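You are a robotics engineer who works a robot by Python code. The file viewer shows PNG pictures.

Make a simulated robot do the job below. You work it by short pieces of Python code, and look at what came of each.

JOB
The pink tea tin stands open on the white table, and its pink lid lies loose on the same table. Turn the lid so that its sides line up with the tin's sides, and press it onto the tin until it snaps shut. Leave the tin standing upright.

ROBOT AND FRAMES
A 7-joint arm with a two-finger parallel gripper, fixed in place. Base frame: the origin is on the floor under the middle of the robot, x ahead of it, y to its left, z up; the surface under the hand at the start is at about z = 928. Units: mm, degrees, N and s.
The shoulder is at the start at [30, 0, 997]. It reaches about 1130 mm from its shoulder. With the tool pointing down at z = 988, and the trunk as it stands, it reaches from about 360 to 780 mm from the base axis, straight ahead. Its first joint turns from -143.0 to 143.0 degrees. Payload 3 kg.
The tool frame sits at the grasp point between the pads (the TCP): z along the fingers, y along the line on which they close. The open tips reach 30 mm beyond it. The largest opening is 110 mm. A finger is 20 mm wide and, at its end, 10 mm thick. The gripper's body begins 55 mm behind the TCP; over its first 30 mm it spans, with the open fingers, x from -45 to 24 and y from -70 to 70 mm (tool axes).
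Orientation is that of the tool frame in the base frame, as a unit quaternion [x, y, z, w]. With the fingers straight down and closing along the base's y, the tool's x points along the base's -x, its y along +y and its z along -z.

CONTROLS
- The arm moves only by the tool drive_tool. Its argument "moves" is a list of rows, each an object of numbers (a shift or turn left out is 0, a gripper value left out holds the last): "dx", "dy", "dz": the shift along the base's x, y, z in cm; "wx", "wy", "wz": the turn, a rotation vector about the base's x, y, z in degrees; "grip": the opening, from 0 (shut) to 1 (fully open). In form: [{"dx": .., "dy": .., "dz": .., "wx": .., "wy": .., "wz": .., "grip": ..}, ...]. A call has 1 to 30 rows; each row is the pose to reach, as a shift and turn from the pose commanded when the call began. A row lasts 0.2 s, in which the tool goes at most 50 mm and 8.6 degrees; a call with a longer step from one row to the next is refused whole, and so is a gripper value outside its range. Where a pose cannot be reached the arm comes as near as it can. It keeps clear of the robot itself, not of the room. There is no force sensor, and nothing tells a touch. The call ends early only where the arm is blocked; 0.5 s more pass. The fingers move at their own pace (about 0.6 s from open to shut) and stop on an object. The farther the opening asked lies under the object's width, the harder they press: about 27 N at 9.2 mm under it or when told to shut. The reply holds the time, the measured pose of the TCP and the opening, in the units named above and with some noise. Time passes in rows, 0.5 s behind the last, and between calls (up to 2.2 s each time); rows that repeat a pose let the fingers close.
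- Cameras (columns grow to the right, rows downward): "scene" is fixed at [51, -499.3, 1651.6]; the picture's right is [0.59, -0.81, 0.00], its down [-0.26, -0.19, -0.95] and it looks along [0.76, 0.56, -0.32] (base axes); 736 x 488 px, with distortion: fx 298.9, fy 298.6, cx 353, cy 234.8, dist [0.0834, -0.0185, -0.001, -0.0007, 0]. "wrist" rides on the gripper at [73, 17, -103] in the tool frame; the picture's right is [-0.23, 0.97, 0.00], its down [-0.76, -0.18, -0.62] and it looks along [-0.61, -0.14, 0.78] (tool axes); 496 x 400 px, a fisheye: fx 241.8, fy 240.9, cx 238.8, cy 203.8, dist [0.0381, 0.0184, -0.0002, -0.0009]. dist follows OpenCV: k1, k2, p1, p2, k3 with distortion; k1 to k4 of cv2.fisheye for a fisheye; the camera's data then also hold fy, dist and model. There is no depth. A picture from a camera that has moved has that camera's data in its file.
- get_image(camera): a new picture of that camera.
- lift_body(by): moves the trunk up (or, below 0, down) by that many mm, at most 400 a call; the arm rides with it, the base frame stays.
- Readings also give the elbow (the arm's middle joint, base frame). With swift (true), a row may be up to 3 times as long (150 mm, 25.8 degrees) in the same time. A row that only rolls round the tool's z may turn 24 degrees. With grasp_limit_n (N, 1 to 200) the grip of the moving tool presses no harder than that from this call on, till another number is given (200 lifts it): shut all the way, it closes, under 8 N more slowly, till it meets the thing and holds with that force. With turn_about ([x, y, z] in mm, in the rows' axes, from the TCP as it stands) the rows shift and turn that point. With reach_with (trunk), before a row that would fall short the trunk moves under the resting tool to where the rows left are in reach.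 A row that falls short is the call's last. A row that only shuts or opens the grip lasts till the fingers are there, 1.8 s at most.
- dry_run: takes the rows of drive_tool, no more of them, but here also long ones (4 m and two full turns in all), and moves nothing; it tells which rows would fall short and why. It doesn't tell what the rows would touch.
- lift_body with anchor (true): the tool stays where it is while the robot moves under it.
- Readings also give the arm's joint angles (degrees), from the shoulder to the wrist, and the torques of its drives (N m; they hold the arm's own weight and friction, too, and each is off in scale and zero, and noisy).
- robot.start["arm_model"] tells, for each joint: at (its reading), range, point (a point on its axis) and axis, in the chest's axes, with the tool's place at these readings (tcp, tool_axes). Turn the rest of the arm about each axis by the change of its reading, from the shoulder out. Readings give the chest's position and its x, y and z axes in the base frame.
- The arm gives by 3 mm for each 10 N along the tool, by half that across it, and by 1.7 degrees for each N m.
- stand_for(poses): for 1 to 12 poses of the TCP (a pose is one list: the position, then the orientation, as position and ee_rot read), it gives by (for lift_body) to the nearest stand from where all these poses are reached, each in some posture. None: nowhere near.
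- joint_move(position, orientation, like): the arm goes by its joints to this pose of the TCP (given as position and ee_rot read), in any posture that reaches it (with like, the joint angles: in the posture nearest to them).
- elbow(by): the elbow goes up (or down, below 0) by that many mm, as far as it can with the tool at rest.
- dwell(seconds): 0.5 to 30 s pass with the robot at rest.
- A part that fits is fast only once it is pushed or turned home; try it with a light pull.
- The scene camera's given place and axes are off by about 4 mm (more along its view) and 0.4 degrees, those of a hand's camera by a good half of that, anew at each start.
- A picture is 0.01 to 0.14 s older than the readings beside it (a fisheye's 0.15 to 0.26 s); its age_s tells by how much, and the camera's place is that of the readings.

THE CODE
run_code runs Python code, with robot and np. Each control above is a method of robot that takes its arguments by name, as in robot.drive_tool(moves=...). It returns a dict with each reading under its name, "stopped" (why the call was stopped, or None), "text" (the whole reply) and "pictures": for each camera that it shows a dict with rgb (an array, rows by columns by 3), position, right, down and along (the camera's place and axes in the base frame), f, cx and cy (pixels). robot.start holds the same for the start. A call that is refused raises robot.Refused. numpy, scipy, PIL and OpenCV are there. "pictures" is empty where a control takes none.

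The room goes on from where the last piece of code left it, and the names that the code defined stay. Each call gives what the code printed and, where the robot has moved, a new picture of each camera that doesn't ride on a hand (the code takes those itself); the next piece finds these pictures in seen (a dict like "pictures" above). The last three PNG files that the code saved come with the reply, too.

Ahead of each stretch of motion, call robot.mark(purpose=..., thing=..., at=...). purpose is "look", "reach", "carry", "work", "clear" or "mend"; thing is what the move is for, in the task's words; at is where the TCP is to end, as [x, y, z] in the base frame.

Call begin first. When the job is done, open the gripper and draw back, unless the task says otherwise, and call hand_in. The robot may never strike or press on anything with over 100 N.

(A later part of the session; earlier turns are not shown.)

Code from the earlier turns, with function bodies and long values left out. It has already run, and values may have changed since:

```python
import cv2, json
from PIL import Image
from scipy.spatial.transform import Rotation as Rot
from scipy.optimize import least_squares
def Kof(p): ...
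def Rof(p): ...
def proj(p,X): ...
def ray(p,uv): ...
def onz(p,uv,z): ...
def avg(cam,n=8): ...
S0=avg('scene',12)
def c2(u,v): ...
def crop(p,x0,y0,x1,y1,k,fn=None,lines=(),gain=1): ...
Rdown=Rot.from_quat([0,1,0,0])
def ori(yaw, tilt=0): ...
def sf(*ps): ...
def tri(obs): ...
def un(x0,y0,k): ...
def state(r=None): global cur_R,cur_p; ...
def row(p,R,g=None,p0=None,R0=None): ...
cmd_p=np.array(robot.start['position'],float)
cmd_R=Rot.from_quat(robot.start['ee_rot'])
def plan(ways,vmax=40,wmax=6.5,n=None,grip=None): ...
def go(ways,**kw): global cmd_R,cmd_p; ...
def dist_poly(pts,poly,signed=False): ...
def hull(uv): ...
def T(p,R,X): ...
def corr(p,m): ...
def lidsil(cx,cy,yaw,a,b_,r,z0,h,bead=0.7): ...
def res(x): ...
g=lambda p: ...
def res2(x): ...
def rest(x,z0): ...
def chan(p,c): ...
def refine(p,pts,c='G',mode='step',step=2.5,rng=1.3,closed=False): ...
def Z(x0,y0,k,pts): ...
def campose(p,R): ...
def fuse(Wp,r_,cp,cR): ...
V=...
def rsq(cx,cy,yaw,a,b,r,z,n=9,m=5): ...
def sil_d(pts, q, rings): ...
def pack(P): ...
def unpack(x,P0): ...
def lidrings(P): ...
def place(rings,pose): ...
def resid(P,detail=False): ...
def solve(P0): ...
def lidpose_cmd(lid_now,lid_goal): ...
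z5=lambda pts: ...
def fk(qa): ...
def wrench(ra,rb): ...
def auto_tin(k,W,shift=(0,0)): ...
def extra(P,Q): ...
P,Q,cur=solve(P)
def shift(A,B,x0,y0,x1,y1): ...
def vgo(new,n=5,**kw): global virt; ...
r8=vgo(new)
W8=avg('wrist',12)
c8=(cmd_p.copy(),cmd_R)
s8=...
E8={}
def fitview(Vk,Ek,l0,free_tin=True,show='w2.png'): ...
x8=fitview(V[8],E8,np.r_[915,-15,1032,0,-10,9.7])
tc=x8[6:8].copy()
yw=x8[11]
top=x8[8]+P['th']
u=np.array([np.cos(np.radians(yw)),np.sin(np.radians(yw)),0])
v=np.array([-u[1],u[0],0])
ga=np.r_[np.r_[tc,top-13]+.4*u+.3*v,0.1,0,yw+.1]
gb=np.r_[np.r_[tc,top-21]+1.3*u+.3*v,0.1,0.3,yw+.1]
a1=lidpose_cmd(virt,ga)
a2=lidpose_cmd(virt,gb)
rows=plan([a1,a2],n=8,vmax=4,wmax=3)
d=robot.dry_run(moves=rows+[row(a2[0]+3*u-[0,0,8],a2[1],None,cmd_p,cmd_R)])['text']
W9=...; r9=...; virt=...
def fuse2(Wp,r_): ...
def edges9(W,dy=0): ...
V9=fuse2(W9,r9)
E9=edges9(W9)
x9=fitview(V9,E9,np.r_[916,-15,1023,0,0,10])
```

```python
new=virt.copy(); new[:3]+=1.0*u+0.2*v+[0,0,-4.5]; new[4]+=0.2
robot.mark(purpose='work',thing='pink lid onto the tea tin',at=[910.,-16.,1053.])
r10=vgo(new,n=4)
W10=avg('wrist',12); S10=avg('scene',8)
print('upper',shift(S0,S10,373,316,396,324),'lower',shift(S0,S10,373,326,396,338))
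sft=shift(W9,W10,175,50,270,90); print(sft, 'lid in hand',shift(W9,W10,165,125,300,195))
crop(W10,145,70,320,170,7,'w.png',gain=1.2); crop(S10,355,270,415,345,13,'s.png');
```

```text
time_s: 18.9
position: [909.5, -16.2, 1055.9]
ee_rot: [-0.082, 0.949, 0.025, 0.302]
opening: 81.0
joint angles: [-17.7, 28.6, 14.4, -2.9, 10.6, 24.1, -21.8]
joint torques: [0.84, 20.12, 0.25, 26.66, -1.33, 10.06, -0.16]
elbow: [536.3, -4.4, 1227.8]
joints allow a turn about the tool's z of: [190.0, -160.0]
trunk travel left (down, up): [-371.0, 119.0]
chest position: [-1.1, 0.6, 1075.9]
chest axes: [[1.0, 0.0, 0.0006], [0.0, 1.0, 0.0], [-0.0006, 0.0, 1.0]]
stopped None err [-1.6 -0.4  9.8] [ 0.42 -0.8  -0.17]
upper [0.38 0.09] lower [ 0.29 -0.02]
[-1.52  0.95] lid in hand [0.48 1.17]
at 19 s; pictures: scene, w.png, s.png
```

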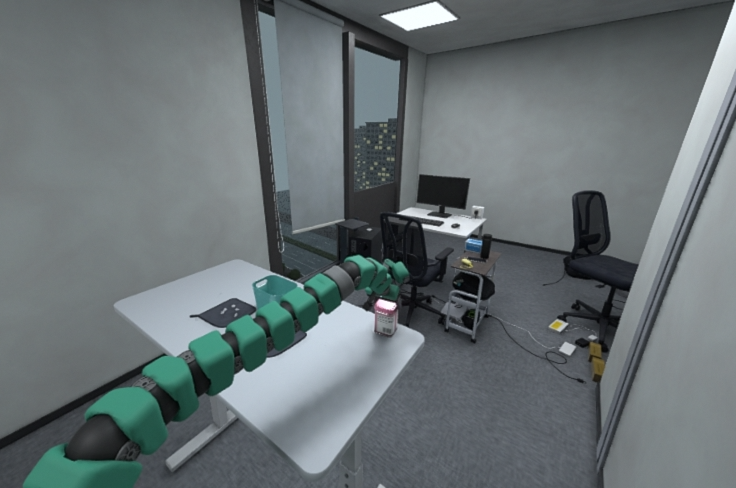

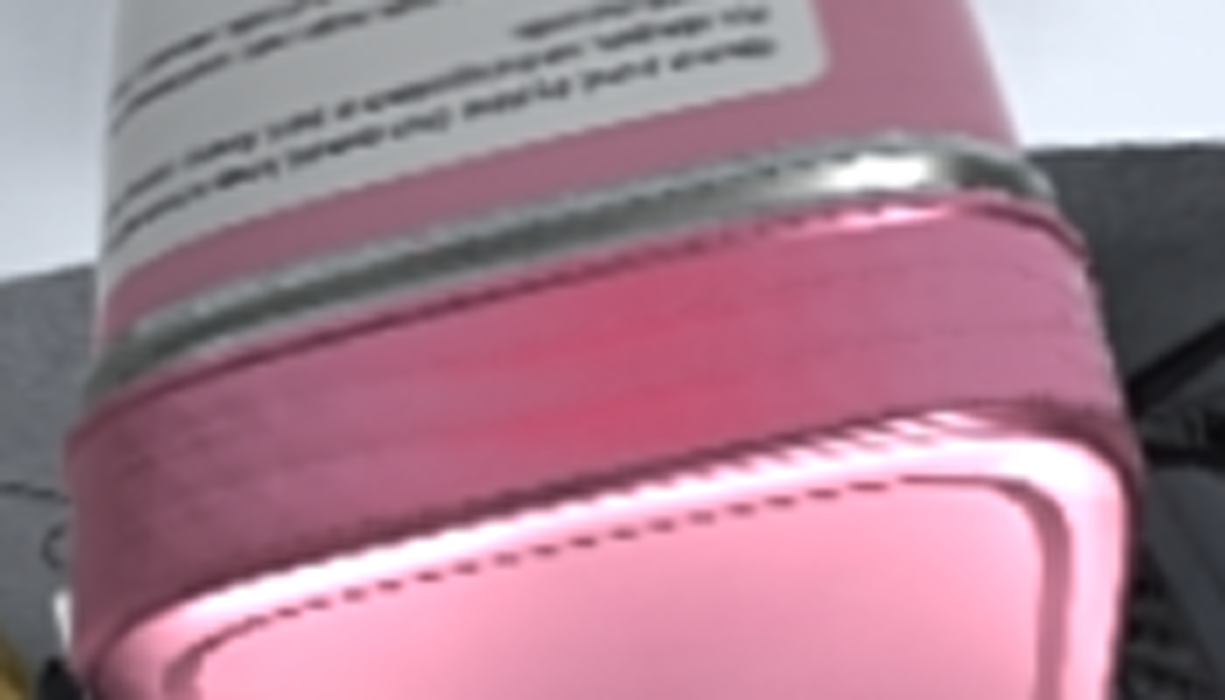

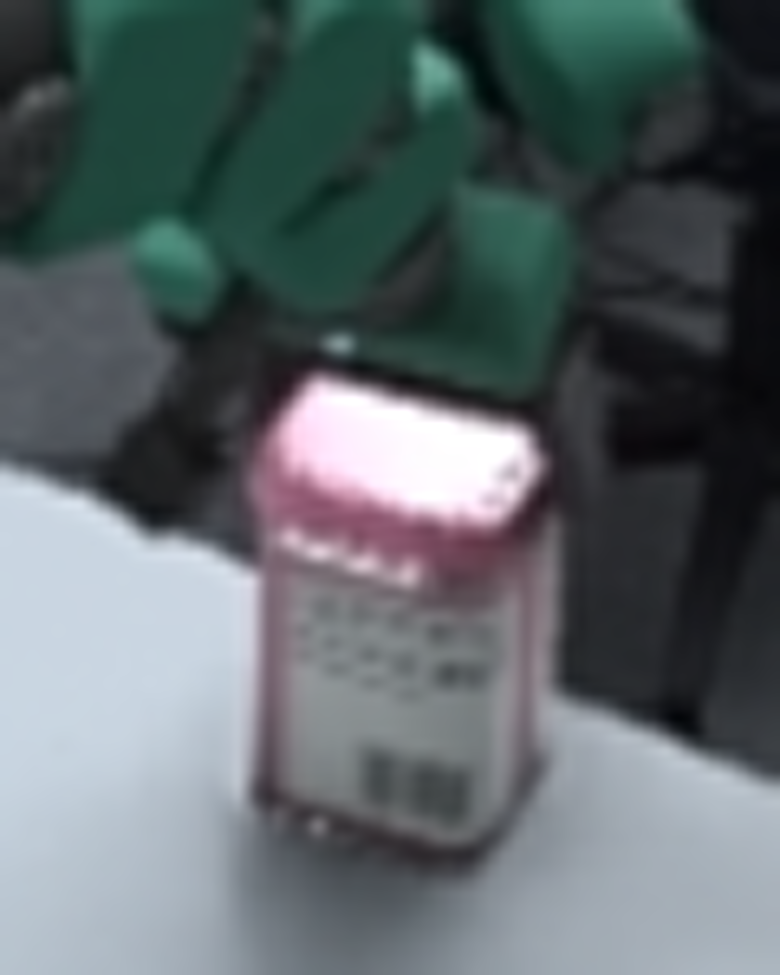

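```python
V10=fuse2(W10,r10); s8_=s8.copy(); s8=s8_+[0,0.6]; E10=edges9(W10,1.0); s8=s8_
E10['in']=refine(W10,z5([(122,832),(160,800),(250,768),(400,730),(550,698),(680,681),(735,698),(752,750),(748,870)])+[0,1],'G','valley',step=4)
E10['lr']=refine(W10,z5([(503,60),(550,220),(596,378)])+[-1.3,1],'C',step=3)
E10['side']=np.vstack([refine(W10,z5([(606,100),(670,260),(732,420)])+[-1.3,1],'G',step=3),refine(W10,z5([(95,260),(85,400),(77,520)])+[-1,1],'G')])
x10=fitview(V10,E10,np.r_[916,-15,1023,0,0,10])
# front-face rectified views: height along the tin
def rect(Vk,x,fn=None):
    q=corr(Vk,P['m']+x[12:18]); ys=np.arange(-36,36,.08); zs=np.arange(122,82,-.08); Y,Zz=np.meshgrid(ys,zs)
    X=place([np.c_[np.full(Y.size,-P['ba']/2-.7),Y.ravel(),Zz.ravel()]],x[6:12])[0]; uv=proj(q,X).astype(np.float32)
    im=cv2.remap(np.clip(q['rgb']*1.2,0,255).astype(np.uint8),uv[:,0].reshape(Y.shape),uv[:,1].reshape(Y.shape),cv2.INTER_CUBIC)
    for z in range(84,122,2):
        j=int((122-z)/.08); cv2.line(im,(0,j),(12,j),(255,255,0),1); cv2.putText(im,str(z),(14,j+4),0,.4,(255,255,0),1)
    return im
x6=np.r_[P['l6'],P['tin'][:2],P['z0'],0,0,P['tin'][2],P['n6']]
ims=[rect(V[6],x6),rect(V[8],x8),rect(V9,x9),rect(V10,x10)]
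Image.fromarray(np.vstack([np.hstack(ims[:2]),np.hstack(ims[2:])])).save('r.png')
```

```text
lid [ 916.57  -15.7  1024.51    0.12   -1.37    9.78] tin [916.03 -15.93 925.62  -0.05  -0.34   9.65] n [-0.01 -0.2   0.02 -0.02  0.   -0.  ] rms 0.69
lid in tin frame (z from rim) [  1.16   0.05 -15.06] [ 0.17 -1.03  0.13] far edge [ 38.15   0.14 -14.4 ] near edge [-35.83  -0.03 -15.72]
at 19 s; pictures: w2.png, r.png
```

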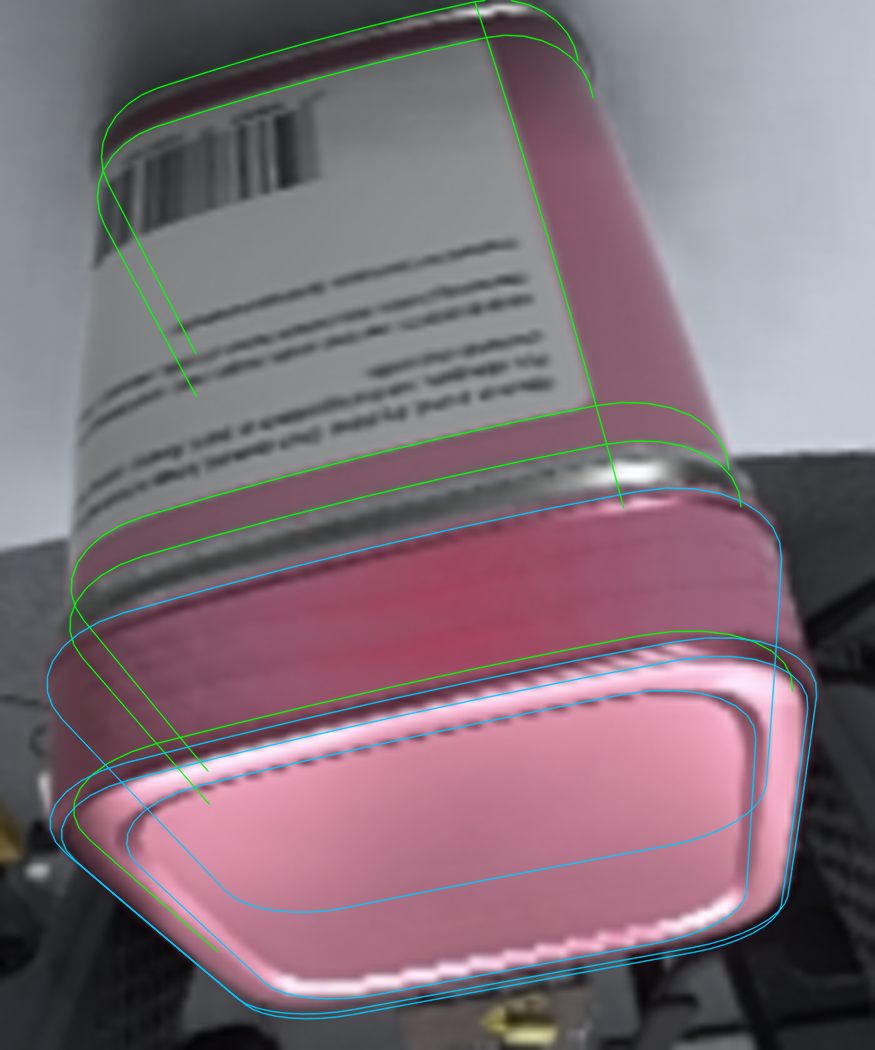

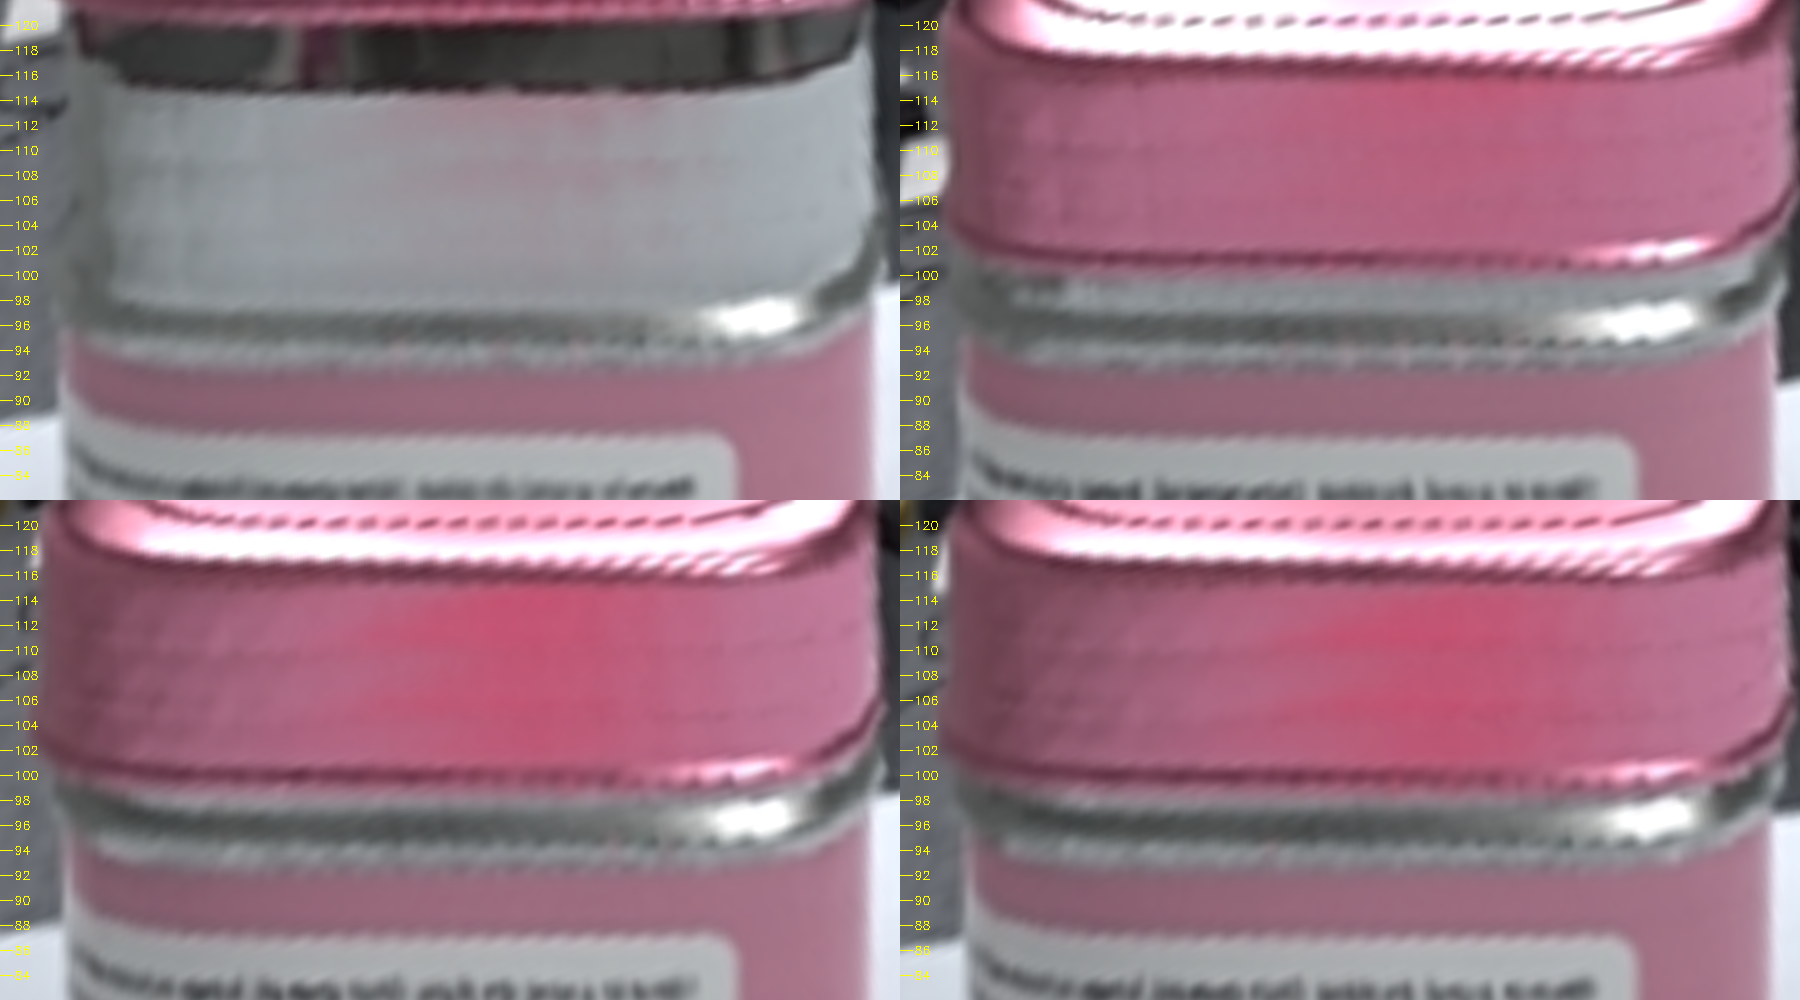

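```python
seat_p=np.array([909.5,-16.3,1054.7]); seat_R=Rot.from_quat(np.mean([r9['ee_rot'],r10['ee_rot']],0))
robot.mark(purpose='work',thing='pink lid (light pull to try that it is fast)',at=[909.5,-16.3,1060.])
r11=go([(seat_p,seat_R),(seat_p+[0,0,5],seat_R)],n=5,vmax=4)
W11=avg('wrist',12); S11=avg('scene',8)
print('upper',shift(S10,S11,373,316,396,324),'lower',shift(S10,S11,373,326,396,338))
print('tin in hand',shift(W10,W11,175,50,270,90), 'lid in hand',shift(W10,W11,165,125,300,195))
crop(W11,145,0,320,210,5,'w.png',gain=1.2)
Image.fromarray(np.hstack([crop(S,365,290,405,342,14,gain=1.1) for S in (S10,S11)])).save('s.png')
```

```text
time_s: 20.2
position: [910.1, -15.1, 1059.3]
ee_rot: [-0.082, 0.95, 0.024, 0.3]
opening: 80.8
joint angles: [-18.2, 28.3, 14.7, -2.7, 10.2, 24.1, -21.9]
joint torques: [0.52, -38.87, -2.15, -10.72, 0.56, -2.64, -0.05]
elbow: [537.0, -1.2, 1235.5]
joints allow a turn about the tool's z of: [190.0, -160.0]
trunk travel left (down, up): [-371.0, 119.0]
chest position: [1.0, 0.1, 1076.2]
chest axes: [[1.0, 0.0, -0.001], [0.0, 1.0, 0.0], [0.001, 0.0, 1.0]]
stopped None err [ 0.6  1.2 -0.4] [-0.05 -0.   -0.02]
upper [-0.07 -0.75] lower [-0.04 -0.47]
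tin in hand [-0.08 -0.03] lid in hand [0.03 0.01]
at 20 s; pictures: scene, w.png, s.png
```

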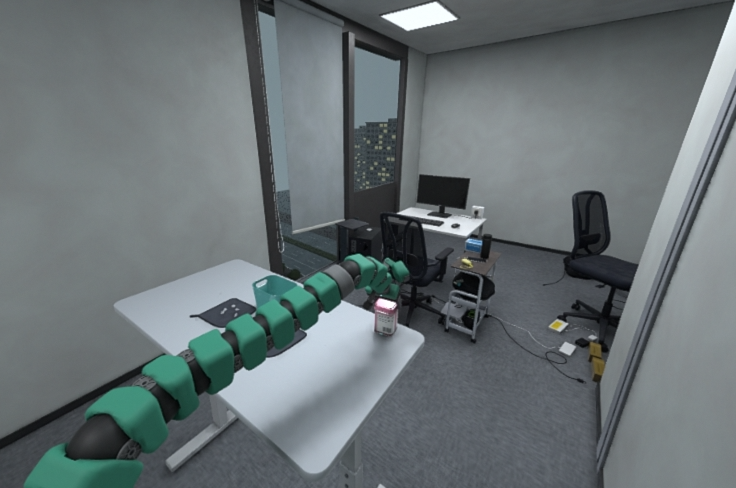

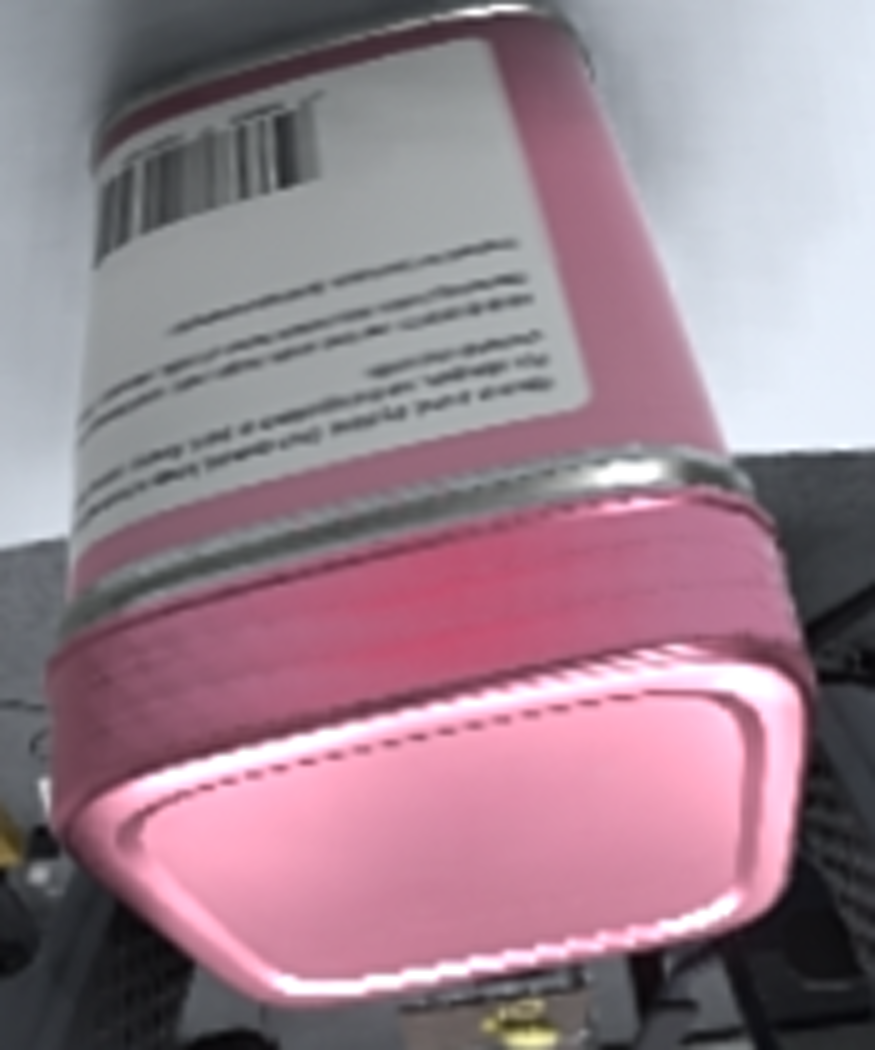

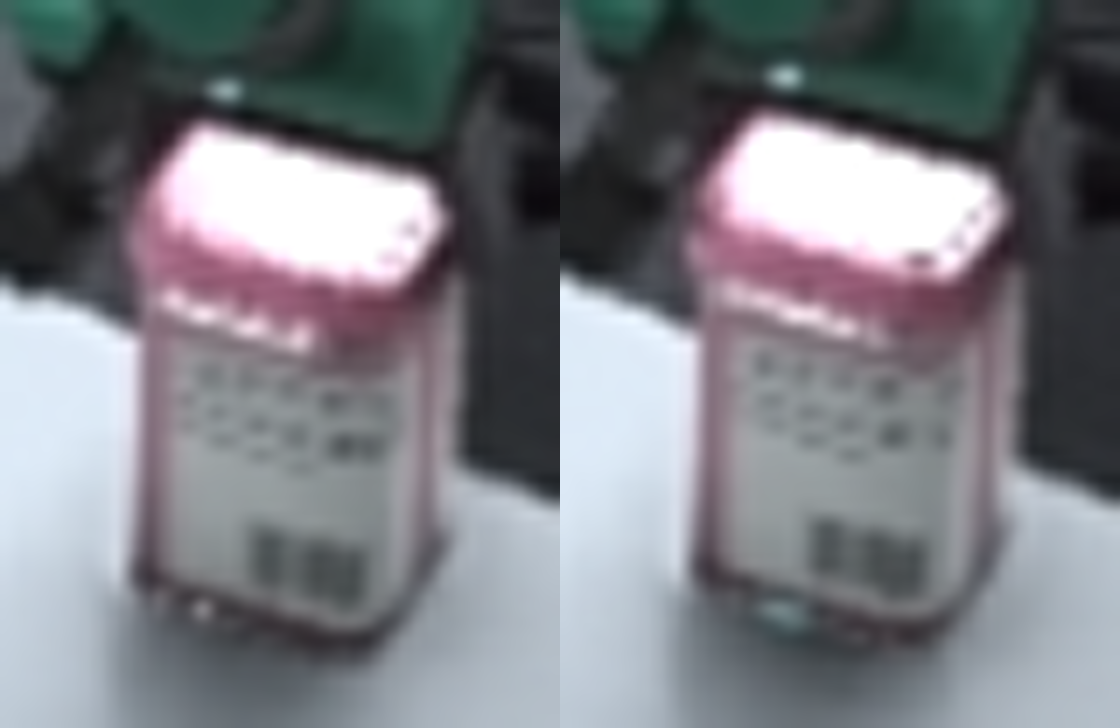

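```python
robot.mark(purpose='carry',thing='closed tea tin',at=[909.5,-16.3,1055.])
r12=go([(seat_p+[0,0,-0.8],seat_R)],n=3)
back=cmd_p+np.array([-105,-15,95.])
robot.mark(purpose='clear',thing='closed tea tin',at=[float(t) for t in back])
ways=[(cmd_p+np.array([-22,-4,36.]),cmd_R),(back,cmd_R)]
rows=[{'grip':1.0}]+plan(ways,vmax=30,grip=1.0)
d=robot.dry_run(moves=rows)['text']; print(d)
if d.startswith('every'):
    r13=robot.drive_tool(moves=rows); cmd_p=back; state(r13); print(r13['text'],r13['stopped'])
    W13=avg('wrist',10); S13=avg('scene',8)
    crop(W13,120,0,350,220,4,'w.png',gain=1.1)
    Image.fromarray(np.hstack([crop(S,360,285,410,345,12,gain=1.0) for S in (S0,S13)])).save('s.png')
    print('upper',shift(S10,S13,373,316,396,324),'lower',shift(S10,S13,373,326,396,338))
```

```text
time_s: 20.8
position: [910.1, -16.0, 1055.7]
ee_rot: [-0.083, 0.949, 0.025, 0.302]
opening: 80.8
joint angles: [-18.6, 28.3, 14.9, -2.4, 10.3, 23.8, -22.3]
joint torques: [0.28, -24.6, -4.28, -3.72, 0.53, 1.49, 0.08]
elbow: [535.0, -2.2, 1232.6]
joints allow a turn about the tool's z of: [190.0, -160.0]
trunk travel left (down, up): [-371.0, 119.0]
chest position: [0.6, 0.1, 1076.3]
chest axes: [[1.0, 0.0, -0.0007], [0.0, 1.0, 0.0], [0.0007, 0.0, 1.0]]
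stopped None err [0.6 0.3 1.8] [ 0.04 -0.25  0.13]
every row is in reach
time_s: 23.5
position: [803.6, -32.2, 1149.1]
ee_rot: [-0.083, 0.95, 0.024, 0.3]
opening: 109.7
joint angles: [-44.0, 16.5, 30.5, 4.1, -20.2, 20.9, -26.3]
joint torques: [1.14, -18.38, -11.38, -4.23, 0.52, -0.84, 0.01]
elbow: [435.5, -8.8, 1358.0]
joints allow a turn about the tool's z of: [200.0, -150.0]
trunk travel left (down, up): [-371.0, 119.0]
chest position: [0.8, -0.4, 1075.8]
chest axes: [[1.0, 0.0, -0.0006], [0.0, 1.0, 0.0], [0.0006, 0.0, 1.0]] None
upper [-0.12 -0.03] lower [ 0.02 -0.03]
at 23 s; pictures: scene, w.png, s.png
```

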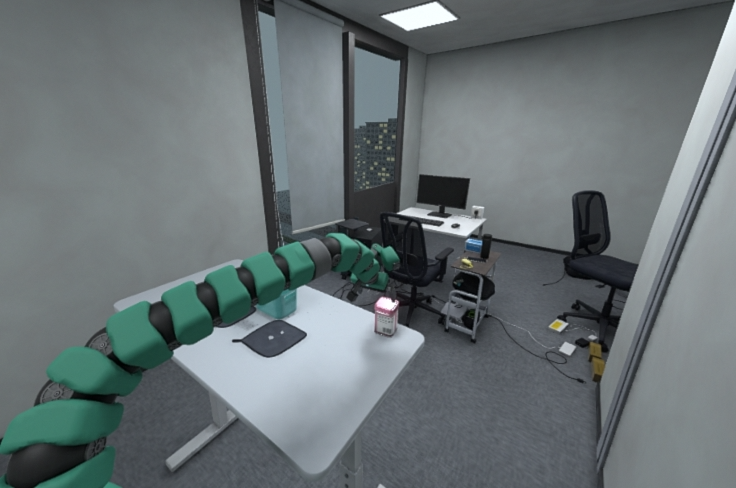

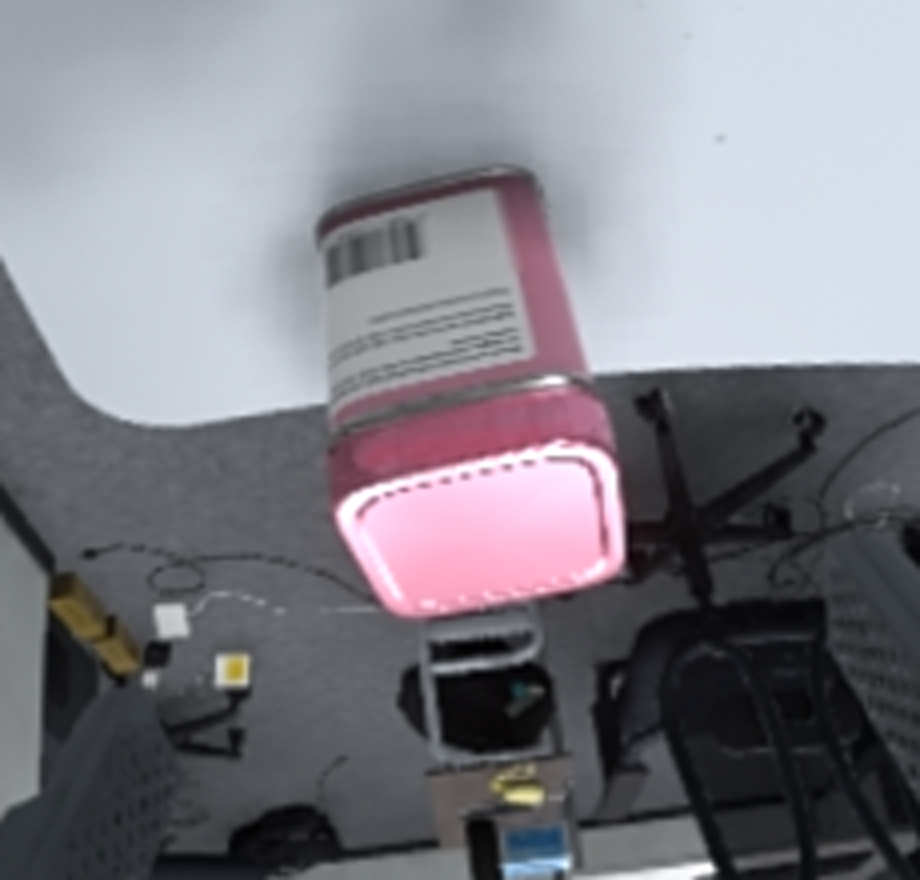

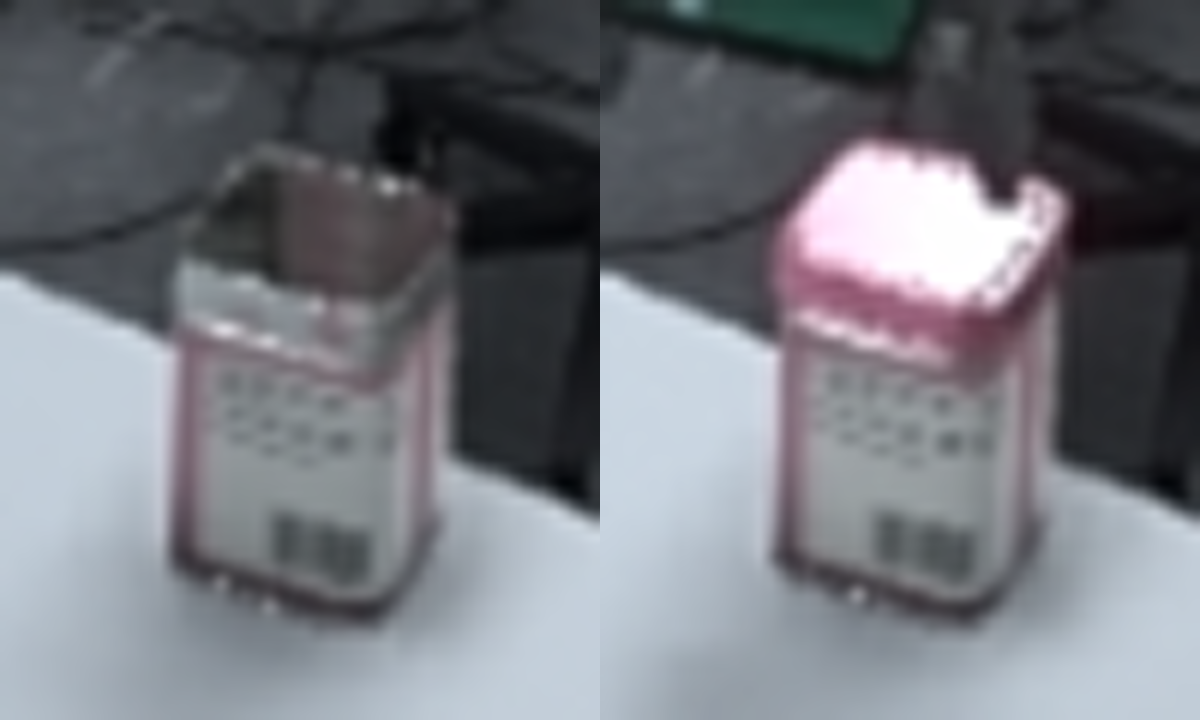

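Request:
hand_in()

```text
Handed in.
```

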